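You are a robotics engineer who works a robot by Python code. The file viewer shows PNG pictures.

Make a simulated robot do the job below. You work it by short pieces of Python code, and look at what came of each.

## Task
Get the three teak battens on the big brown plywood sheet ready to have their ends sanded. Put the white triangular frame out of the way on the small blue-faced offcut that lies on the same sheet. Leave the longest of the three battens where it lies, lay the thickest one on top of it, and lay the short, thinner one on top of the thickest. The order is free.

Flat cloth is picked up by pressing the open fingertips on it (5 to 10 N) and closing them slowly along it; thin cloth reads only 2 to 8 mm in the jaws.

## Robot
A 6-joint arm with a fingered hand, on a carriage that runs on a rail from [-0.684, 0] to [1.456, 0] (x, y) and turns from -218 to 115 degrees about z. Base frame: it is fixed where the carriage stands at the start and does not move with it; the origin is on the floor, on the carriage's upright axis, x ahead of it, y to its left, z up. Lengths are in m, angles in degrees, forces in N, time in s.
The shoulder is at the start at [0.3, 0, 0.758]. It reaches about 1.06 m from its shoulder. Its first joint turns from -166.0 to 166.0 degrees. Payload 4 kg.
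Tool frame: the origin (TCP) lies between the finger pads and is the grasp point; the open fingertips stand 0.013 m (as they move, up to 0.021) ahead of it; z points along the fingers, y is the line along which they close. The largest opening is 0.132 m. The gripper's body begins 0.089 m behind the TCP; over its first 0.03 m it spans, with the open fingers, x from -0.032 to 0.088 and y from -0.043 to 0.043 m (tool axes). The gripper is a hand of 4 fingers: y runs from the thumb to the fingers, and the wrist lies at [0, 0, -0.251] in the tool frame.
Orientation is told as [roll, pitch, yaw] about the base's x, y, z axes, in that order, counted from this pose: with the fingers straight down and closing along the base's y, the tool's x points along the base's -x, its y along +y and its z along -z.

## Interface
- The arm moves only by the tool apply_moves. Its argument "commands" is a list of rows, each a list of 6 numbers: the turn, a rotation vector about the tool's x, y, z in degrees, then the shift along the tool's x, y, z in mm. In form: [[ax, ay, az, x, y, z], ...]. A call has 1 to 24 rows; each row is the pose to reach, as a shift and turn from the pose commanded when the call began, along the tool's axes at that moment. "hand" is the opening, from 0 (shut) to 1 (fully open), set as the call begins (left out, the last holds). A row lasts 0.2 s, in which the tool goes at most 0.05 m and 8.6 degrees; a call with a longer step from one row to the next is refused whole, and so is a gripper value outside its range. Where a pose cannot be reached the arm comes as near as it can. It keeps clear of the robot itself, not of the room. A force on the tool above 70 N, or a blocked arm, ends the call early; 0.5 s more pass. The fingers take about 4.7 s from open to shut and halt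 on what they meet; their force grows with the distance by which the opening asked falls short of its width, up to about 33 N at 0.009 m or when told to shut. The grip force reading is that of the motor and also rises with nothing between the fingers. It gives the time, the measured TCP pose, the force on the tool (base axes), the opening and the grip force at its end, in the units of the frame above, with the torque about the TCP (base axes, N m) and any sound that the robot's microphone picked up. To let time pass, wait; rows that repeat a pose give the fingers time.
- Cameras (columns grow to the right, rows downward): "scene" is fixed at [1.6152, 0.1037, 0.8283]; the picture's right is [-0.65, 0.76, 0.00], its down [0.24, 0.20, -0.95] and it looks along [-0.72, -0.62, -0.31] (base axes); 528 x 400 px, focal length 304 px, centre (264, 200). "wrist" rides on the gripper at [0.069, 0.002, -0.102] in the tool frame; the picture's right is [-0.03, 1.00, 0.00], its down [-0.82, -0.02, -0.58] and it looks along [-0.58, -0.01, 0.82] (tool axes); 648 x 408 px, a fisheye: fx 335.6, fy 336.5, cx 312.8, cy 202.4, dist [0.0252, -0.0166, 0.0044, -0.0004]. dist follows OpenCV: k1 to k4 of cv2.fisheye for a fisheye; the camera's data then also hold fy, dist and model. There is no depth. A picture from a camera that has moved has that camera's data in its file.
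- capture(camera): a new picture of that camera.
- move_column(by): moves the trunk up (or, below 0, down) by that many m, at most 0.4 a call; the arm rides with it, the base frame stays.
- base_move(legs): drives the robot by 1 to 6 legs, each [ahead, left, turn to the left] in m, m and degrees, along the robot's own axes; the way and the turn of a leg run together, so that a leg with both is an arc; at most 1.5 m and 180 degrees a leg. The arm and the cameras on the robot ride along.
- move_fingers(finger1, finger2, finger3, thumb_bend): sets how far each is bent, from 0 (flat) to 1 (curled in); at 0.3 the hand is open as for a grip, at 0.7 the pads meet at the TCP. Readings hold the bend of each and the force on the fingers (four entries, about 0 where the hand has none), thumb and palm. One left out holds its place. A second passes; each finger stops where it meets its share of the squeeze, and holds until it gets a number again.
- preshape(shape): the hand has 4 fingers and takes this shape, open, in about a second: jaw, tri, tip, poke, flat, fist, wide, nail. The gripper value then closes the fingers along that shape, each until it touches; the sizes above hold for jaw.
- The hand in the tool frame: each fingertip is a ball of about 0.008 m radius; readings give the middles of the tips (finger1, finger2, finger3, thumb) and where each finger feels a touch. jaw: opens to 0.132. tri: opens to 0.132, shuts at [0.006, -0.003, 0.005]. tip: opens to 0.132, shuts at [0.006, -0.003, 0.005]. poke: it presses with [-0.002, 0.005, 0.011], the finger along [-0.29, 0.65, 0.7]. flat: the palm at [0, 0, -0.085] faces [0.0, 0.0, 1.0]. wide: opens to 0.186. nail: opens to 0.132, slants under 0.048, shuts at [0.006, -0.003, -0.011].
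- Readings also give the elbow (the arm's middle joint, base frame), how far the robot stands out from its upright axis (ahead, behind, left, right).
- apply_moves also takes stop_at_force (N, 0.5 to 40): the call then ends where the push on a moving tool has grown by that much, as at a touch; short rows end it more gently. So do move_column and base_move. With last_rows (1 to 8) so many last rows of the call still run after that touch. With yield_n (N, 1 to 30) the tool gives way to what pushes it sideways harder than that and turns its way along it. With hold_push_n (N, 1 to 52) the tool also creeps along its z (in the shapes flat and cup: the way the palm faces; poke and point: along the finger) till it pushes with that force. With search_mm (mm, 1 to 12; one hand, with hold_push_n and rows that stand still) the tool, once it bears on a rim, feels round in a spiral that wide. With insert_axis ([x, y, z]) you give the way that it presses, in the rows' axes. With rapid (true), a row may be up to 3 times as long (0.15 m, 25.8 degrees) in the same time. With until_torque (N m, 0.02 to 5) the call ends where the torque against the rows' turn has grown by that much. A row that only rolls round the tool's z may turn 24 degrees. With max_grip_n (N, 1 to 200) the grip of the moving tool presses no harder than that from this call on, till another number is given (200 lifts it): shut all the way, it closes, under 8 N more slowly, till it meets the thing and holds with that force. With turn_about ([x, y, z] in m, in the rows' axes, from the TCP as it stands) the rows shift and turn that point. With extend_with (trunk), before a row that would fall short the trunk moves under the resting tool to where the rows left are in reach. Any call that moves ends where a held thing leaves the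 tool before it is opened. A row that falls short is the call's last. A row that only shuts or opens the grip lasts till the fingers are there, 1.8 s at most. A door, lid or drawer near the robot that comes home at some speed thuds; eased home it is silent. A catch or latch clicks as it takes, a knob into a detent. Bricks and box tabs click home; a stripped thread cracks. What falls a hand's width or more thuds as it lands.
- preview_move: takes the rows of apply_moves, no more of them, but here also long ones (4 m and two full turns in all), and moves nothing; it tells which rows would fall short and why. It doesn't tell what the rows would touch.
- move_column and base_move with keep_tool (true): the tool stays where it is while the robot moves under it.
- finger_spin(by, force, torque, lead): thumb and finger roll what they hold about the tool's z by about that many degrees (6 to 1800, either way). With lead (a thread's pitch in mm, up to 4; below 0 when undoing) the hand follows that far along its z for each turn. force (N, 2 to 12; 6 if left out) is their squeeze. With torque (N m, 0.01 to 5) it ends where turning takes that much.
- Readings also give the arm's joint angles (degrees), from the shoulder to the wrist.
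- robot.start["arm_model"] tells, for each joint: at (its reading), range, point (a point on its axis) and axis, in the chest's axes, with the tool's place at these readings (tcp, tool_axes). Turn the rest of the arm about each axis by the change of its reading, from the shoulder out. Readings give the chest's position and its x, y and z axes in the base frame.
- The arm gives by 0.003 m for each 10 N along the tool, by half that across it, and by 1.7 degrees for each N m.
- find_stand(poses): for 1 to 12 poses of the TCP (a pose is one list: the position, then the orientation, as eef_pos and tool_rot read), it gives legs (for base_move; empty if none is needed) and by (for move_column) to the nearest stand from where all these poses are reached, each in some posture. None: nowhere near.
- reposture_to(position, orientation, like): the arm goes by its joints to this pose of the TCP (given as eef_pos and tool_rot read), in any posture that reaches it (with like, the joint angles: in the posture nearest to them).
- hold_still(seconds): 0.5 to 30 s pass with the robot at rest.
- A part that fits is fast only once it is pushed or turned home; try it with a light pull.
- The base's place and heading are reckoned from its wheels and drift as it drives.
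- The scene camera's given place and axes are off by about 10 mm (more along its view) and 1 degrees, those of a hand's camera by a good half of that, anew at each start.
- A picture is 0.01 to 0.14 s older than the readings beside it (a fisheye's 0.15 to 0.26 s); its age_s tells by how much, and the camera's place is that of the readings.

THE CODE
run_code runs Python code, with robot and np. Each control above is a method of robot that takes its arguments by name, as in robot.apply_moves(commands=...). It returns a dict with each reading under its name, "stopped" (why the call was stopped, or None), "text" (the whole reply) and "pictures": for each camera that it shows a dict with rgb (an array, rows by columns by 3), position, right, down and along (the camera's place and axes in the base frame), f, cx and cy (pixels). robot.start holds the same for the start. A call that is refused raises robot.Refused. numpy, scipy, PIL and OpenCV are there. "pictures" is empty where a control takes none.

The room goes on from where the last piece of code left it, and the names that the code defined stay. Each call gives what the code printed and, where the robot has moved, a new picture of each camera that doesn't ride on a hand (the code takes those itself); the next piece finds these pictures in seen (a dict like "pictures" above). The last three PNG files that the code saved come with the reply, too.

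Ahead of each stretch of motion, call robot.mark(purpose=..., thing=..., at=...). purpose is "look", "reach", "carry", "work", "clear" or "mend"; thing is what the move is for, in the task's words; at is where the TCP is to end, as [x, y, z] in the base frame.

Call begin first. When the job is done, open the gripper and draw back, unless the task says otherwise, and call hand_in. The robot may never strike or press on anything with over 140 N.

Request:
begin()

```text
The code runs in /workdir/runs/start0.
time_s: 0.0
eef_pos: [0.6871, -0.2983, 0.9872]
tool_rot: [0.0, 0.0, 0.1]
ft_force: [0.1, -0.2, 0.3]
ft_torque: [0.02, 0.0, -0.03]
gripper_width: 0.1321
grasp_force: 0.0
shape: jaw
bend: [0.3, 0.3, 0.3, 0.3]
finger forces: [0.0, 0.0, 0.0, 0.1, 0.1, 0.0]
fingertips: [[0.0188, 0.0748, 0.0049], [-0.0182, 0.0741, 0.005], [-0.0176, -0.0736, 0.0058], [0.0174, -0.0735, 0.0051]]
joint angles: [37.7, 10.6, 0.0, 74.7, 0.0, 94.8, -127.7]
elbow: [0.3932, -0.0732, 1.166]
trunk travel left (down, up): [-0.073, 0.555]
robot x, y, heading: [-0.003, 0.0014, 0.1]
stands out: [1.686, 0.914, 0.238, 0.381]
chest position: [0.2996, 0.0007, 0.7564]
chest axes: [[1.0, 0.0, 0.0], [0.0, 1.0, 0.0], [0.0, 0.0, 1.0]]
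at 0 s; pictures: scene
```

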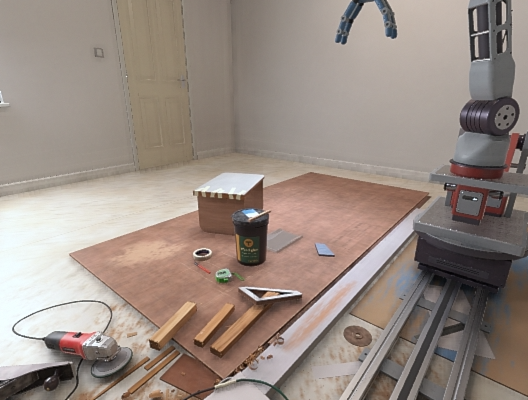

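```python
from PIL import Image
import json
print({k:(v if k not in('pictures','text') else None) for k,v in robot.start.items()})
s=robot.capture(camera='scene')
print(s.keys())
sc=s['pictures']['scene']
print({k:v for k,v in sc.items() if k!='rgb'})
w=robot.capture(camera='wrist')
wc=w['pictures']['wrist']
print({k:v for k,v in wc.items() if k!='rgb'})
Image.fromarray(sc['rgb']).crop((120,160,400,400)).resize((1400,1200),Image.LANCZOS).save('sc.png')
Image.fromarray(wc['rgb']).resize((1296,816),Image.LANCZOS).save('w.png')
```

```text
{'stopped': None, 'text': None, 'time_s': 0.0, 'eef_pos': [0.6871, -0.2983, 0.9872], 'tool_rot': [0.0, 0.0, 0.1], 'ft_force': [0.1, -0.2, 0.3], 'ft_torque': [0.02, 0.0, -0.03], 'gripper_width': 0.1321, 'grasp_force': 0.0, 'shape': 'jaw', 'bend': [0.3, 0.3, 0.3, 0.3], 'finger forces': [0.0, 0.0, 0.0, 0.1, 0.1, 0.0], 'fingertips': [[0.0188, 0.0748, 0.0049], [-0.0182, 0.0741, 0.005], [-0.0176, -0.0736, 0.0058], [0.0174, -0.0735, 0.0051]], 'joint angles': [37.7, 10.6, 0.0, 74.7, 0.0, 94.8, -127.7], 'elbow': [0.3932, -0.0732, 1.166], 'trunk travel left (down, up)': [-0.073, 0.555], 'robot x, y, heading': [-0.003, 0.0014, 0.1], 'stands out': [1.686, 0.914, 0.238, 0.381], 'chest position': [0.2996, 0.0007, 0.7564], 'chest axes': [[1.0, 0.0, 0.0], [0.0, 1.0, 0.0], [0.0, 0.0, 1.0]], 'pictures': None, 'arm_model': {'at': [37.68, 10.55, 0.0, 74.65, -0.01, 94.77, -127.69], 'range': [[-164.0, 164.0], [-84.0, 118.0], [0.0, 0.0], [2.0, 147.0], [-164.0, 164.0], [-115.0, 115.0], [-172.0, 172.0]], 'point': [[0.0, 0.0, -0.1625], [0.0, 0.0, 0.0], [0.0184, -0.0142, 0.125], [0.0926, -0.0715, 0.4095], [0.1848, -0.1428, 0.4595], [0.3865, -0.2985, 0.4808], [0.3865, -0.2986, 0.4108]], 'axis': [[0.0, 0.0, -1.0], [0.6113, 0.7914, 0.0], [0.0, 0.0, 0.0], [0.6113, 0.7914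, 0.0], [0.7886, -0.6092, 0.0836], [0.6113, 0.7914, -0.0001], [0.0002, -0.0003, -1.0]], 'slides': [False, False, False, False, False, False, False], 'tcp': [0.3865, -0.2986, 0.2295], 'tool_axes': [[-1.0, 0.0, -0.0002], [0.0, 1.0, -0.0003], [0.0002, -0.0003, -1.0]]}}
dict_keys(['stopped', 'text', 'taken', 'pictures'])
{'position': array([1.6152, 0.1037, 0.8283]), 'right': array([-0.6523,  0.7579,  0.    ]), 'down': array([ 0.2355,  0.2027, -0.9505]), 'along': array([-0.7204, -0.6201, -0.3107]), 'f': 304.0, 'cx': 264.0, 'cy': 200.0, 'age_s': 0.041}
{'position': array([ 0.6173, -0.297 ,  1.0881]), 'right': array([ 0.0242,  0.9997, -0.002 ]), 'down': array([ 0.8157, -0.0187,  0.5781]), 'along': array([ 0.5779, -0.0156, -0.816 ]), 'f': 335.6, 'cx': 312.8, 'cy': 202.4, 'fy': 336.5, 'dist': array([ 0.0252, -0.0166,  0.0044, -0.0004]), 'model': 'fisheye', 'age_s': 0.198}
at 0 s; pictures: sc.png, w.png
```

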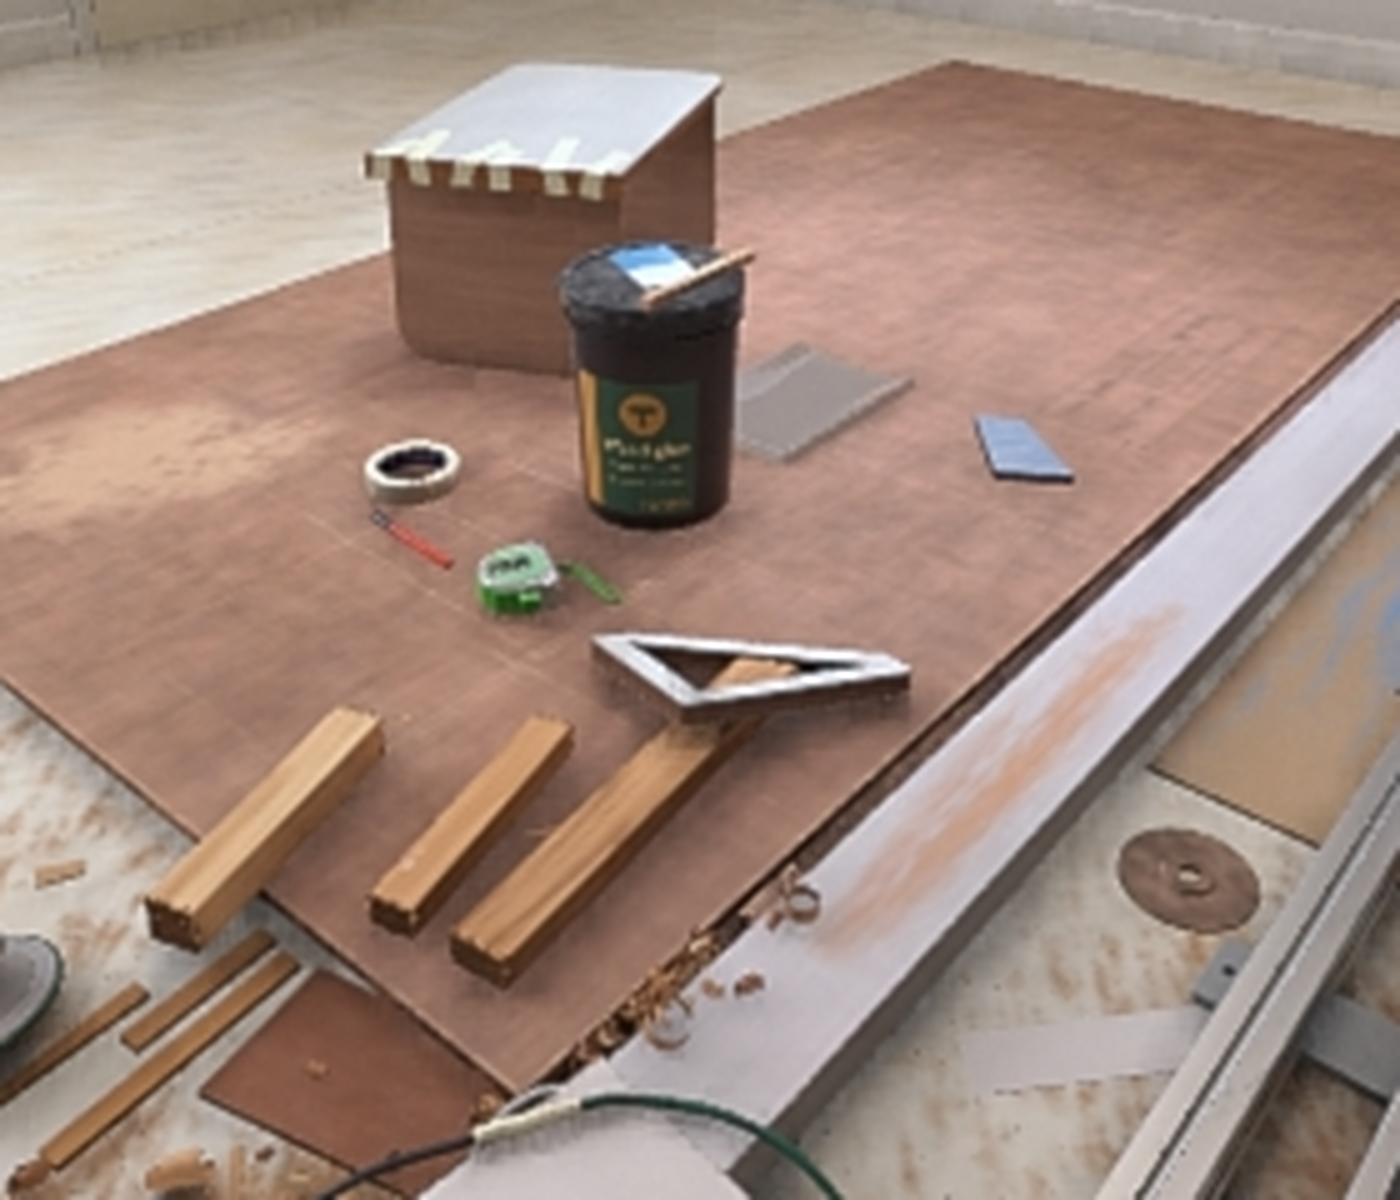

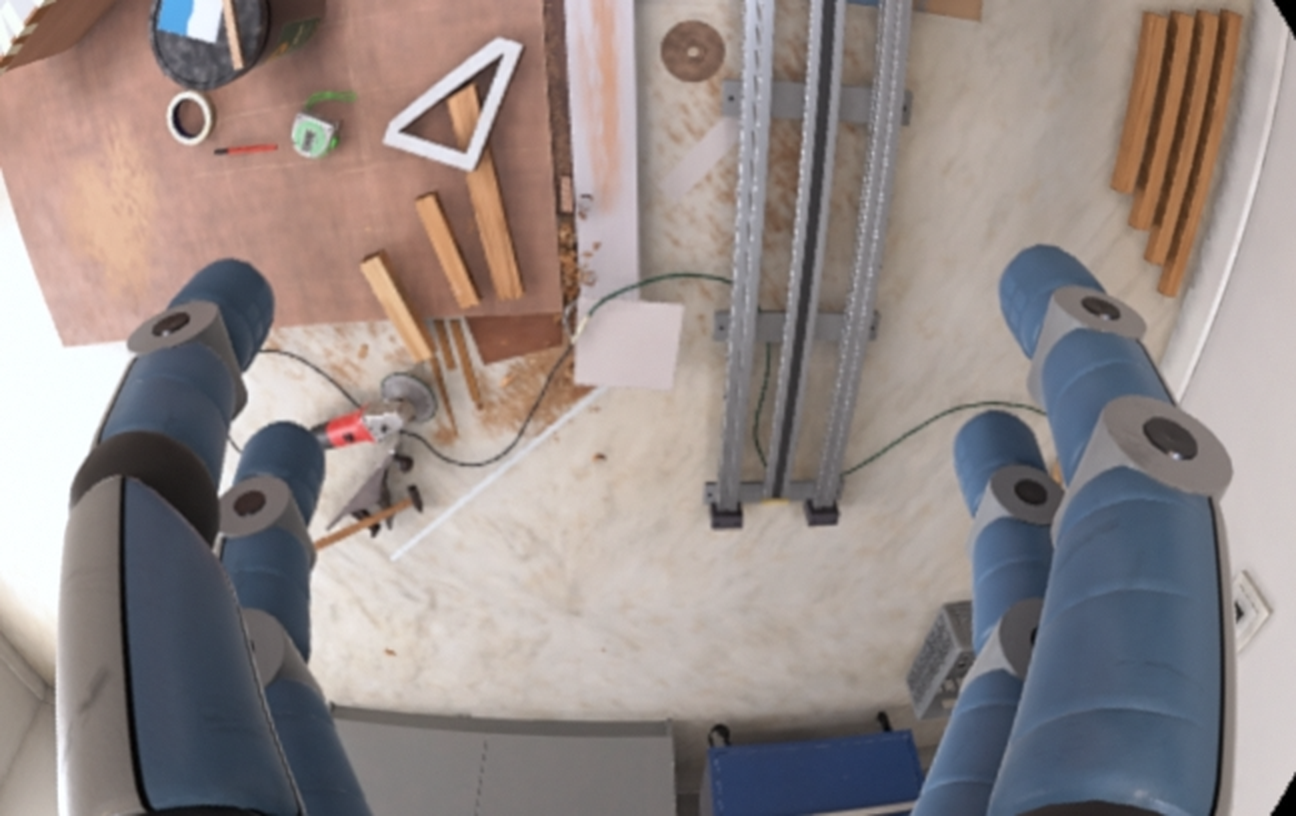

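```python
import cv2
from PIL import ImageDraw
from scipy.spatial.transform import Rotation as Rot
def ray(c,u,v):
    if c.get('model')=='fisheye':
        K=np.array([[c['f'],0,c['cx']],[0,c['fy'],c['cy']],[0,0,1.]])
        xd=(u-c['cx'])/c['f']; yd=(v-c['cy'])/c['fy']; td=np.hypot(xd,yd); k=c['dist']; t=td
        for _ in range(30):
            t=td/(1+k[0]*t**2+k[1]*t**4+k[2]*t**6+k[3]*t**8)
        s=np.sin(t)/max(td,1e-9)
        d=np.array([xd*s,yd*s,np.cos(t)])
    else:
        d=np.array([(u-c['cx'])/c['f'],(v-c['cy'])/c['f'],1.])
    d=d[0]*np.array(c['right'])+d[1]*np.array(c['down'])+d[2]*np.array(c['along'])
    return np.array(c['position']),d/np.linalg.norm(d)
def proj(c,P):
    P=np.array(P,float)-np.array(c['position'])
    x=P@np.array(c['right']);y=P@np.array(c['down']);z=P@np.array(c['along'])
    if c.get('model')=='fisheye':
        r=np.hypot(x,y);t=np.arctan2(r,z);k=c['dist']
        td=t*(1+k[0]*t**2+k[1]*t**4+k[2]*t**6+k[3]*t**8)
        return np.stack([c['cx']+c['f']*td*x/np.maximum(r,1e-12),c['cy']+c['fy']*td*y/np.maximum(r,1e-12)],-1)
    return np.stack([c['cx']+c['f']*x/z,c['cy']+c['f']*y/z],-1)
def onz(c,u,v,z):
    o,d=ray(c,u,v); return o+d*(z-o[2])/d[2]
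def tri(obs):
    A=np.zeros((3,3));b=np.zeros(3);rs=[]
    for c,u,v in obs:
        o,d=ray(c,u,v);M=np.eye(3)-np.outer(d,d);A+=M;b+=M@o;rs.append((o,M))
    P=np.linalg.solve(A,b)
    return P,[float(np.linalg.norm(M@(P-o))) for o,M in rs]
def zoom(c,box,k,name,step=10,pts=None):
    im=Image.fromarray(c['rgb']).crop(box).resize(((box[2]-box[0])*k,(box[3]-box[1])*k),Image.BICUBIC)
    d=ImageDraw.Draw(im)
    for u in range((box[0]//step+1)*step,box[2],step):
        X=(u-box[0]+.5)*k; d.line([(X,0),(X,8)],fill=(255,255,0)); d.text((X+2,8),str(u),fill=(255,255,0))
        for v in range((box[1]//step+1)*step,box[3],step):
            Y=(v-box[1]+.5)*k; d.ellipse([X-1,Y-1,X+1,Y+1],fill=(0,255,255))
    for v in range((box[1]//step+1)*step,box[3],step):
        Y=(v-box[1]+.5)*k; d.line([(0,Y),(8,Y)],fill=(255,255,0)); d.text((10,Y-5),str(v),fill=(255,255,0))
    if pts is not None:
        for poly in pts:
            q=[((p[0]-box[0]+.5)*k,(p[1]-box[1]+.5)*k) for p in proj(c,np.array(poly))]
            d.line(q,fill=(255,0,0),width=1)
    im.save(name)
def avgcap(cam,n=6):
    ps=[robot.capture(camera=cam)['pictures'][cam] for _ in range(n)]
    c=dict(ps[-1]); c['rgb']=np.mean([p['rgb'].astype(float) for p in ps],0).round().astype(np.uint8); return c
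sc0=avgcap('scene'); wc0=avgcap('wrist')
zoom(sc0,(140,275,310,365),8,'a.png')
zoom(wc0,(165,5,300,195),7,'b.png')
zoom(sc0,(295,230,350,270),16,'c.png',5)
```

```text
at 0 s; pictures: a.png, b.png, c.png
```

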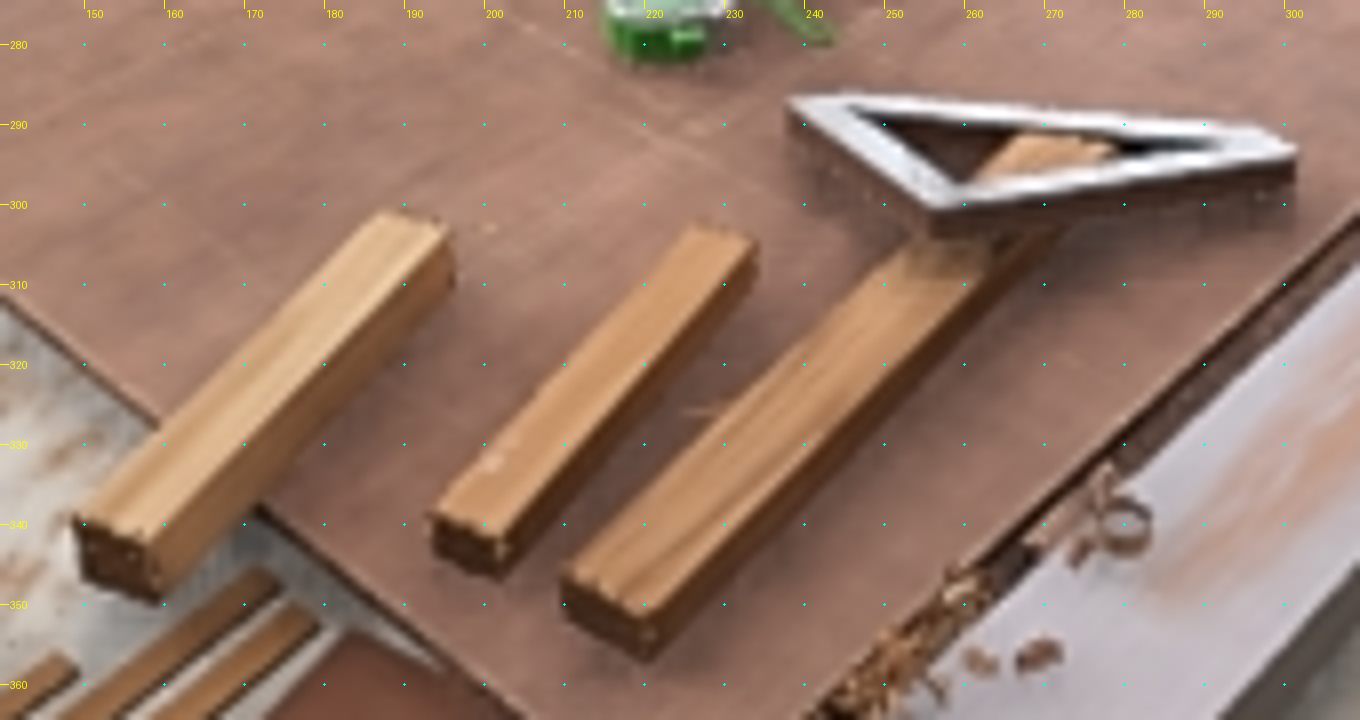

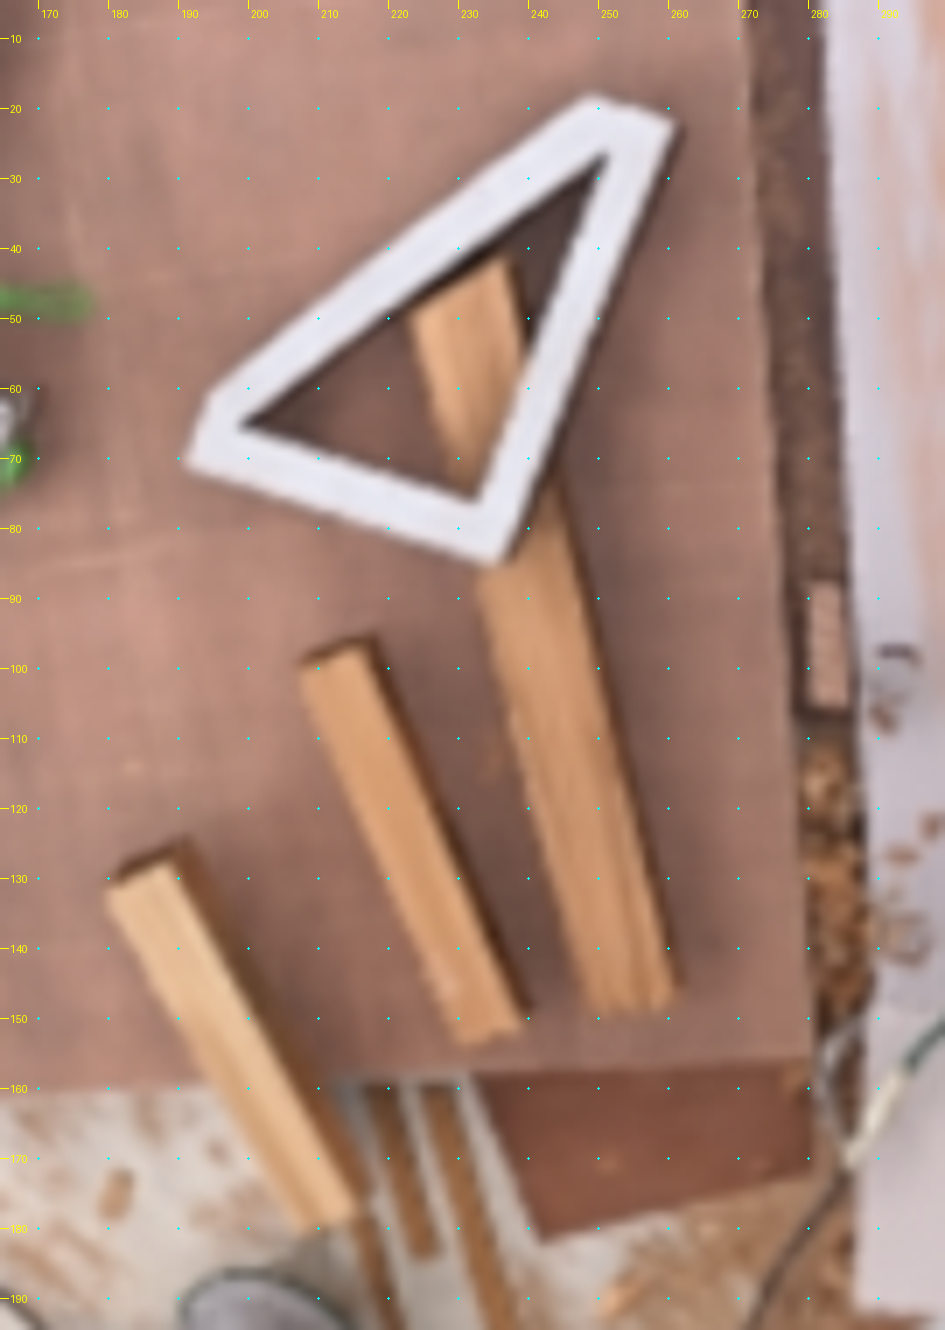

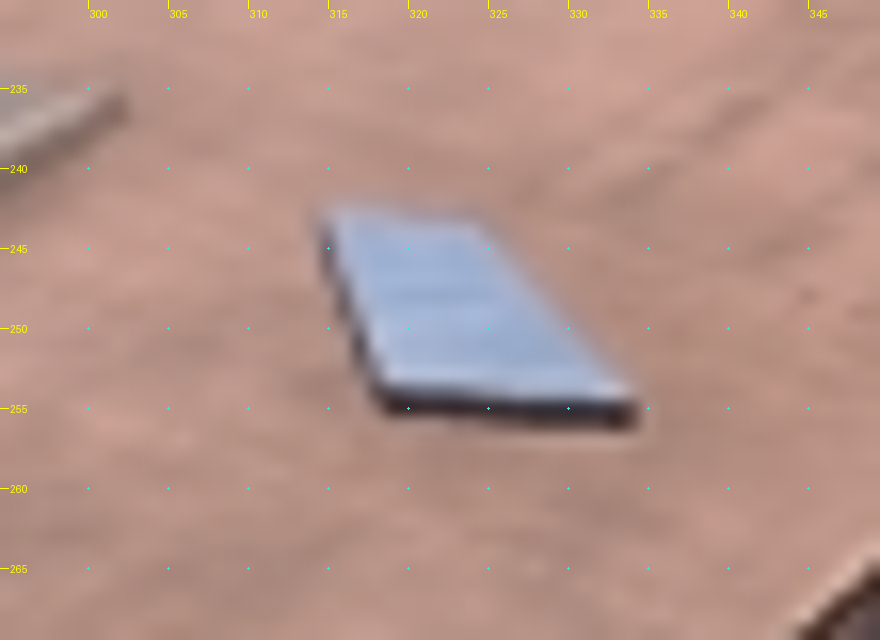

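```python
np.set_printoptions(precision=4,suppress=True)
pairs={
'fr_right':((256,300.3),(235.7,85.3)),
'fr_L1':((238,287),(191,70.7)),
'fr_L2':((245,286),(194.5,61)),
'fr_T1':((301.7,293.3),(261,22)),
'fr_T2':((296,290.3),(249,18)),
'long_nl':((209.7,346),(248.5,149.3)),
'long_nr':((220,351),(261,148.5)),
'short_nl':((193,338.3),(230,154)),
'short_nr':((202,341.5),(239,151.5)),
'short_fl':((225.5,302.7),(207.3,99.5)),
'short_fr':((234,304.5),(216.5,97)),
'thick_nl':((148.5,338.5),(207,181)),
'thick_nr':((158,342),(215.7,177.5)),
'thick_fl':((187,300.7),(179.5,132)),
'thick_fr':((195.5,303),(188.5,127.3)),
}
for k,(a,b) in pairs.items():
    P,e=tri([(sc0,*a),(wc0,*b)]); print(k,P,np.round(e,4))
for z in (0.03,0.05):
  print([onz(sc0,u,v,z) for u,v in [(314.7,242.3),(324.5,243.3),(334.3,254.3),(318.3,253.3)]])
print('bucket',onz(sc0,251,258,0.03))
```

```text
fr_right [ 0.8848 -0.55    0.1009] [0.0125 0.0125]
fr_L1 [ 0.8332 -0.7002  0.0658] [0.0134 0.0134]
fr_L2 [ 0.804  -0.6858  0.0621] [0.0142 0.0142]
fr_T1 [ 0.7005 -0.4628  0.0749] [0.0134 0.0134]
fr_T2 [ 0.6866 -0.4997  0.0648] [0.0142 0.0142]
long_nl [ 1.1231 -0.5412  0.0623] [0.0107 0.0107]
long_nr [ 1.1187 -0.4959  0.068 ] [0.0103 0.0103]
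short_nl [ 1.1385 -0.6095  0.0627] [0.0109 0.0109]
short_nr [ 1.1288 -0.5747  0.0643] [0.01 0.01]
short_fl [ 0.9372 -0.6628  0.0625] [0.0153 0.0153]
short_fr [ 0.9281 -0.6264  0.0682] [0.013 0.013]
thick_nl [ 1.2414 -0.7124  0.0711] [0.011 0.011]
thick_nr [ 1.2283 -0.6763  0.0697] [0.0109 0.0109]
thick_fl [ 1.0395 -0.7767  0.0745] [0.0128 0.0128]
thick_fr [ 1.0254 -0.7406  0.0734] [0.0132 0.0132]
[array([ 0.1799, -0.7352,  0.03  ]), array([ 0.1537, -0.6844,  0.03  ]), array([ 0.2375, -0.5752,  0.03  ]), array([ 0.2846, -0.6475,  0.03  ])]
[array([ 0.2158, -0.7142,  0.05  ]), array([ 0.1903, -0.6647,  0.05  ]), array([ 0.2721, -0.5582,  0.05  ]), array([ 0.318 , -0.6287,  0.05  ])]
bucket [ 0.5646 -0.8922  0.03  ]
at 0 s; pictures: none, as the robot has not moved
```

```python
from scipy.optimize import least_squares
R0=np.diag([-1.,1,-1])
def rpy2R(r): return Rot.from_euler('xyz',r,degrees=True).as_matrix()@R0
def R2rpy(R): return Rot.from_matrix(R@R0.T).as_euler('xyz',degrees=True)
AM=robot.start['arm_model']
def fk(q):
    p=np.array(AM['tcp']);R=np.array(AM['tool_axes']).T
    for i in range(6,-1,-1):
        a=np.array(AM['axis'][i])
        if np.linalg.norm(a)<.5: continue
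        M=Rot.from_rotvec(a/np.linalg.norm(a)*np.radians(q[i]-AM['at'][i])).as_matrix();o=np.array(AM['point'][i])
        p=o+M@(p-o);R=M@R
    return p,R
def ik(P,R,xc,hd,zs,q0):
    C=Rot.from_euler('z',hd,degrees=True).as_matrix();S=np.array([xc,0,zs])+C@np.array([0.3026,0,0])
    p=C.T@(np.array(P)-S);Rr=C.T@R
    def f(x):
        q=np.insert(x,2,0);pp,RR=fk(q)
        return np.r_[(pp-p)*1000,Rot.from_matrix(RR@Rr.T).as_rotvec()*300,(x-np.delete(q0,2))*1e-3]
    r=least_squares(f,np.delete(q0,2)); return np.insert(r.x,2,0),np.linalg.norm(r.fun[:6])
q0=np.array([60,95,0,60,0,25,-50.])
for nm,P,y,xc in [('frame',[.86,-.625,.07],-109,.29),('mid',[.57,-.62,.2],-100,.29),('blue',[.29,-.68,.05],-95,.29),('thick',[1.13,-.727,.05],-162,.96),('short',[1.03,-.62,.045],-165,.96),('stack',[.95,-.545,.09],-172,.96)]:
    for zs in (0.756,0.69):
        print(nm,zs,*ik(P,rpy2R([0,0,y]),xc,-20,zs,q0))
print(robot.find_stand(poses=[[.86,-.625,.07,0,0,-109],[.29,-.68,.05,0,0,-95]])['text'])
print(robot.find_stand(poses=[[.86,-.625,.07,0,0,-109],[.29,-.68,.05,0,0,-95],[1.13,-.727,.05,0,0,18],[.95,-.545,.09,0,0,8]])['text'])
zoom(sc0,(330,0,528,400),3,'a.png',50)
```

```text
frame 0.756 [ 41.2878  98.5799   0.      58.8427  -0.0032  22.567  -42.2986] 6.437479175335077e-06
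frame 0.69 [ 41.2878  88.7561   0.      70.6318  -0.0031  20.6017 -42.2987] 9.100454346646595e-06
mid 0.756 [ 70.4817  76.3306   0.      95.1777  -0.0017   8.4812 -80.4942] 4.629821314157863e-05
mid 0.69 [ 70.4817  67.7601   0.     101.5702  -0.0022  10.6593 -80.4937] 3.9453673186533275e-05
blue 0.756 [  96.2506  108.888     0.       34.8531   -0.0035   36.2485 -111.261 ] 4.320151736006871e-05
blue 0.69 [  96.2506   96.1455    0.       53.3038   -0.0034   30.5402 -111.2611] 3.1321483237685036e-05
thick 0.756 [ 80.391  107.0638   0.      39.5586  -0.0034  33.3671 -28.4014] 2.3862020930099213e-05
thick 0.69 [ 80.391   95.1176   0.      56.2817  -0.0034  28.5902 -28.4016] 9.260286321145242e-06
short 0.756 [ 92.5377  99.8274   0.      63.1645  -0.0029  16.9976 -37.5489] 7.784162012318751e-06
short 0.69 [ 92.5377  90.0706   0.      75.047   -0.0027  14.872  -37.5491] 1.1890944195879542e-05
stack 0.756 [103.6907  91.6576   0.      77.8291  -0.0021  10.5029 -41.7028] 1.2669041080709964e-05
stack 0.69 [103.6907  82.643    0.      87.313   -0.002   10.0336 -41.7029] 1.5340509523217162e-05
legs: [[0.3749, 0.0, 0.0], [0.0, 0.0, -60.0]]
by: 0.0
legs: [[0.7499, 0.0, 0.0], [0.0, 0.0, -90.0]]
by: 0.0
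at 0 s; pictures: scene, a.png
```

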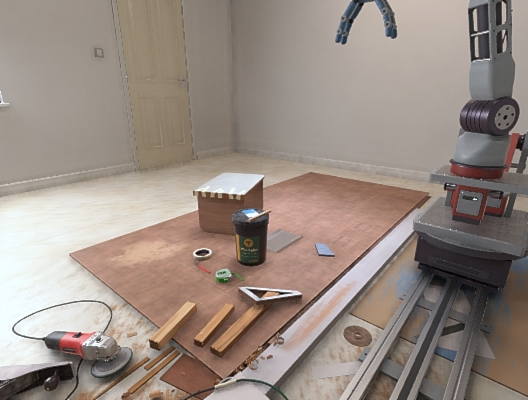

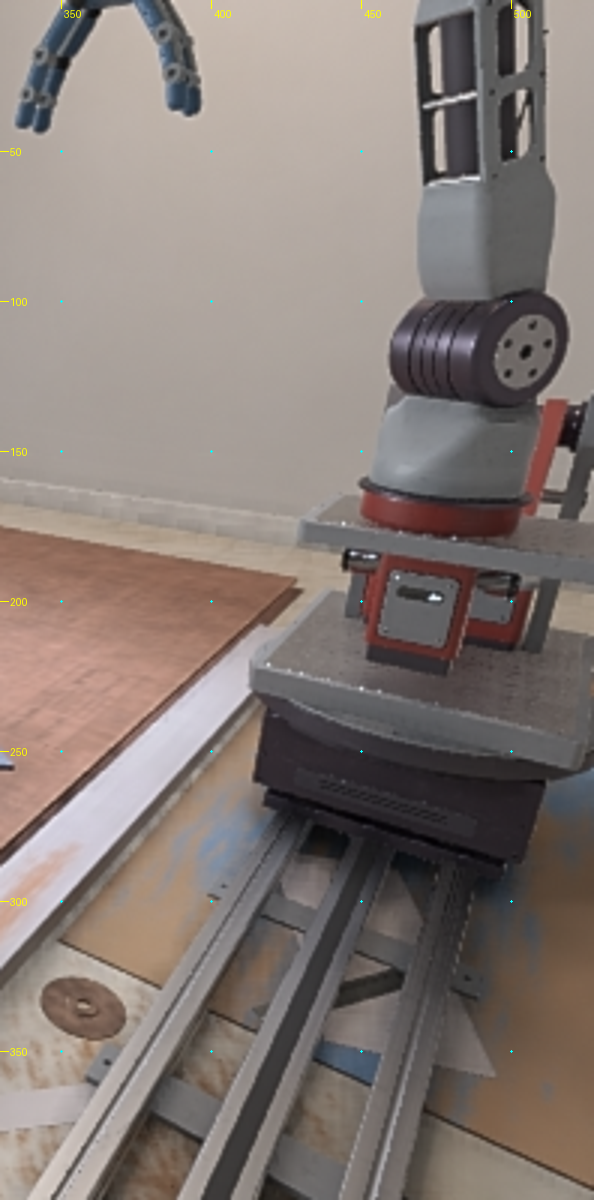

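```python
def show(r,keys=('stopped','time_s','eef_pos','tool_rot','ft_force','ft_torque','gripper_width','grasp_force','finger forces','joint angles','robot x, y, heading','chest position')):
    print({k:r.get(k) for k in keys})
robot.mark(purpose='reach',thing='white triangular frame',at=[0.83,-0.52,0.987])
r=robot.base_move(legs=[[0.29,0,-20]])
print(r['text'])
wc1=avgcap('wrist'); Image.fromarray(wc1['rgb']).resize((1296,816),Image.LANCZOS).save('w.png')
st1=r
```

```text
time_s: 2.1
eef_pos: [0.8311, -0.5151, 0.9872]
tool_rot: [0.0, 0.0, -19.8]
ft_force: [0.2, 0.2, 0.0]
ft_torque: [-0.01, -0.03, 0.02]
gripper_width: 0.1321
grasp_force: 0.0
shape: jaw
bend: [0.3, 0.3, 0.3, 0.3]
finger forces: [0.0, 0.0, 0.0, 0.0, 0.0, 0.1]
fingertips: [[0.0188, 0.0748, 0.0049], [-0.0182, 0.0741, 0.005], [-0.0176, -0.0736, 0.0058], [0.0174, -0.0735, 0.0051]]
joint angles: [37.7, 10.6, 0.0, 74.6, 0.0, 94.8, -127.7]
elbow: [0.6312, -0.2031, 1.1672]
trunk travel left (down, up): [-0.073, 0.555]
robot x, y, heading: [0.2837, -0.0016, -19.8]
stands out: [1.361, 1.173, 0.598, 0.53]
chest position: [0.5691, -0.1037, 0.7576]
chest axes: [[0.9407, -0.3393, 0.0], [0.3393, 0.9407, 0.0], [0.0, 0.0, 1.0]]
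at 2 s; pictures: scene, w.png
```

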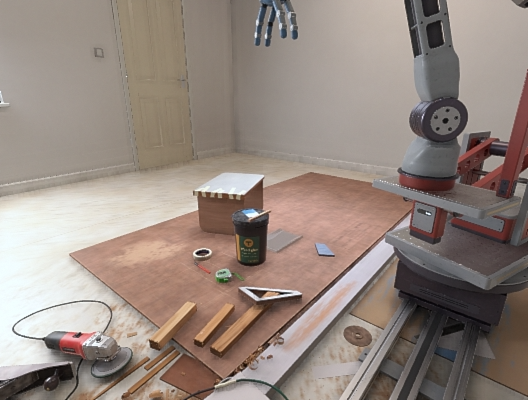

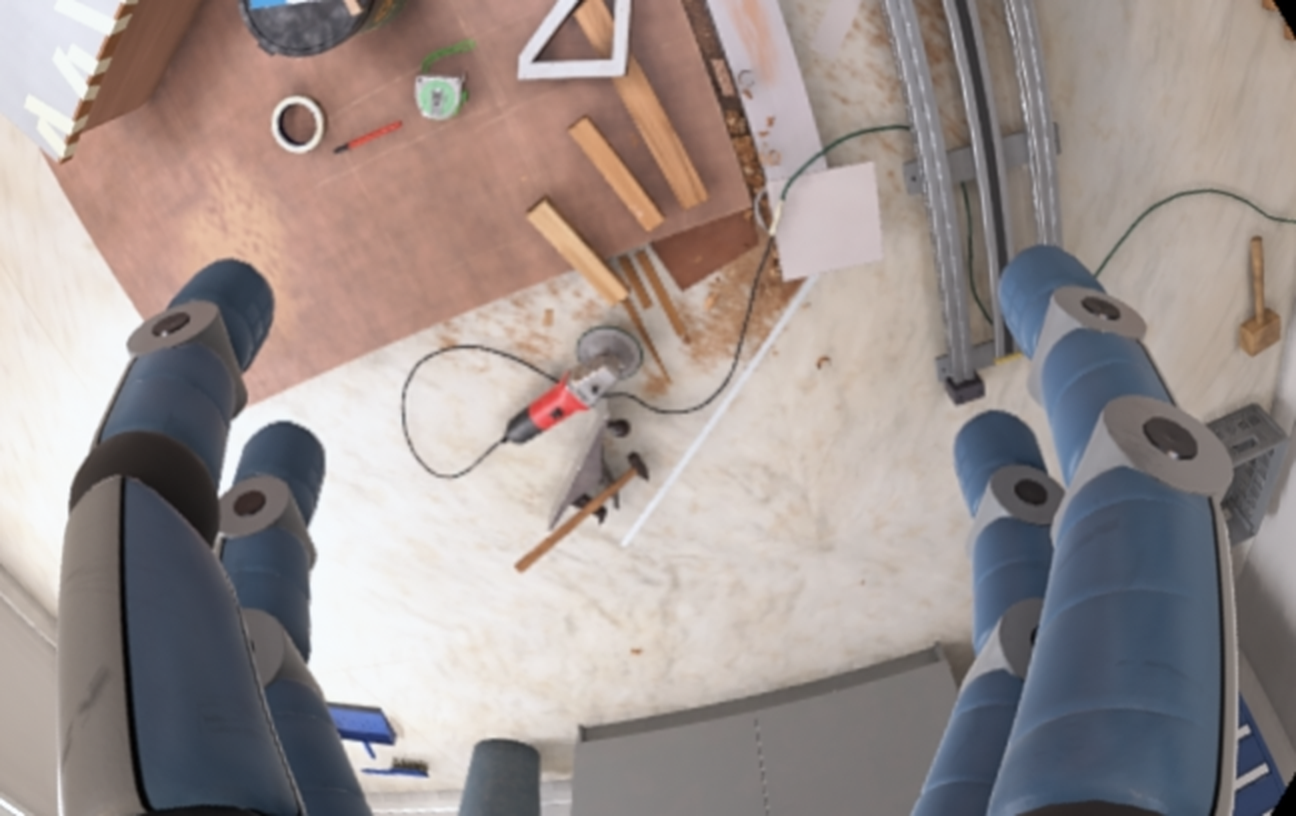

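```python
from scipy.spatial.transform import Slerp
from scipy.interpolate import CubicSpline
CMD={'p':np.array(r['eef_pos']),'R':rpy2R(r['tool_rot'])}
def rows_from(poses):
    out=[]
    for p,R in poses:
        out.append([float(x) for x in np.r_[Rot.from_matrix(CMD['R'].T@R).as_rotvec(degrees=True),CMD['R'].T@(np.array(p)-CMD['p'])*1000]])
    return out
def ease(n,a=0.3,b=0.3):
    t=(np.arange(n)+.5)/n
    v=np.minimum(1,np.minimum(t/max(a,1e-6)+.25,(1-t)/max(b,1e-6)+.25))
    return np.cumsum(v)/v.sum()
def path(ctrl,R1,step=0.045,ang=7.5,a=.25,b=.25,r0=0.,r1=1.,start=None):
    # Bezier from the commanded pose through control points, by arc length
    p0,Ra=(CMD['p'],CMD['R']) if start is None else start
    C=np.array([p0]+[np.array(c,float) for c in ctrl]);ts=np.linspace(0,1,400)
    P=np.repeat(C[None],400,0)
    while P.shape[1]>1: P=P[:,:-1]*(1-ts)[:,None,None]+P[:,1:]*ts[:,None,None]
    P=P[:,0];L=np.r_[0,np.cumsum(np.linalg.norm(np.diff(P,axis=0),axis=1))]+ts*1e-9
    sl=Slerp([0,1],Rot.from_matrix([Ra,R1]))
    for n in range(1,80):
        s=ease(n,a,b);ps=np.stack([np.interp(s*L[-1],L,P[:,i]) for i in range(3)],1)
        Rs=sl(np.clip((s-r0)/(r1-r0),0,1)).as_matrix()
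        dp=np.linalg.norm(np.diff(np.vstack([p0,ps]),axis=0),axis=1).max()
        RR=np.concatenate([[Ra],Rs]);da=max(np.degrees(Rot.from_matrix(RR[i].T@RR[i+1]).magnitude()) for i in range(n))
        if dp<=step and da<=ang: break
    return list(zip(ps,Rs))
def run(poses,**kw):
    assert len(poses)<=24,len(poses)
    r=robot.apply_moves(commands=rows_from(poses),**kw)
    if r['stopped'] is None: CMD['p'],CMD['R']=np.array(poses[-1][0]),poses[-1][1]
    else: CMD['p'],CMD['R']=np.array(r['eef_pos']),rpy2R(r['tool_rot'])
    show(r); return r
ps=path([[0.83,-0.53,0.32]],rpy2R([0,0,-109]),step=0.048)
print(len(ps)); print(robot.preview_move(commands=rows_from(ps))['text'])
robot.mark(purpose='reach',thing='white triangular frame',at=[0.83,-0.53,0.32])
r=run(ps,hand=0.45); st2=r
wc2=avgcap('wrist'); Image.fromarray(wc2['rgb']).resize((1296,816),Image.LANCZOS).save('w.png')
sc2=avgcap('scene')
```

```text
17
every row is in reach
fingertips at the last pose, as now bent (base frame): [[0.905, -0.536, 0.315], [0.893, -0.57, 0.315], [0.753, -0.522, 0.315], [0.765, -0.488, 0.315]]
{'stopped': None, 'time_s': 5.9, 'eef_pos': [0.8284, -0.5278, 0.3187], 'tool_rot': [0.0, 0.3, -109.1], 'ft_force': [0.1, -0.4, -0.6], 'ft_torque': [0.02, 0.02, 0.01], 'gripper_width': 0.059, 'grasp_force': 0.0, 'finger forces': [0.0, 0.1, 0.1, 0.1, 0.0, 0.0], 'joint angles': [38.8, 60.5, 0.0, 108.5, 0.9, 11.2, -40.3], 'robot x, y, heading': [0.2842, -0.0016, -19.8], 'chest position': [0.5698, -0.1019, 0.7567]}
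at 6 s; pictures: scene, w.png
```

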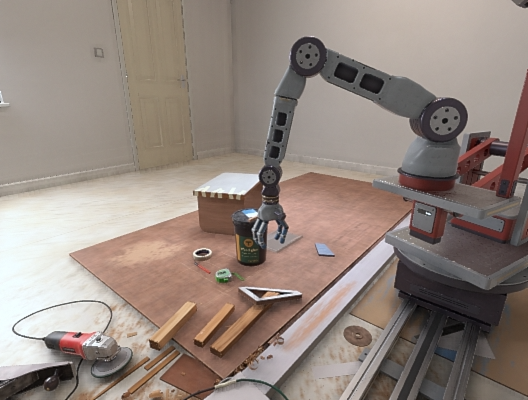

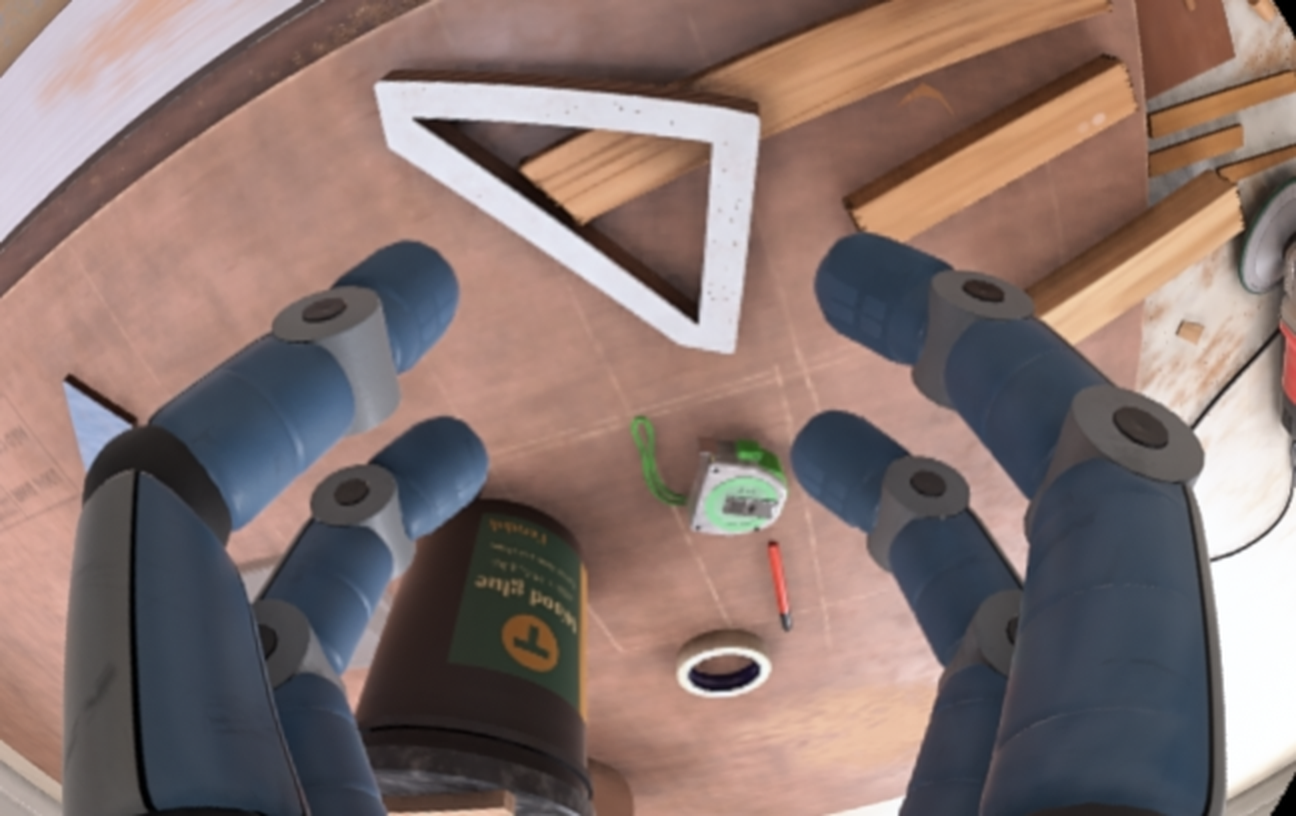

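```python
zoom(wc2,(175,20,395,190),6,'a.png')
zoom(wc2,(410,0,648,190),6,'b.png')
zoom(wc1,(130,0,390,170),5,'c.png')
print(r['fingertips'])
```

```text
[[0.018, 0.0384, 0.0054], [-0.0182, 0.0388, 0.0055], [-0.0187, -0.0385, 0.0045], [0.018, -0.0376, 0.0051]]
at 6 s; pictures: a.png, b.png, c.png
```

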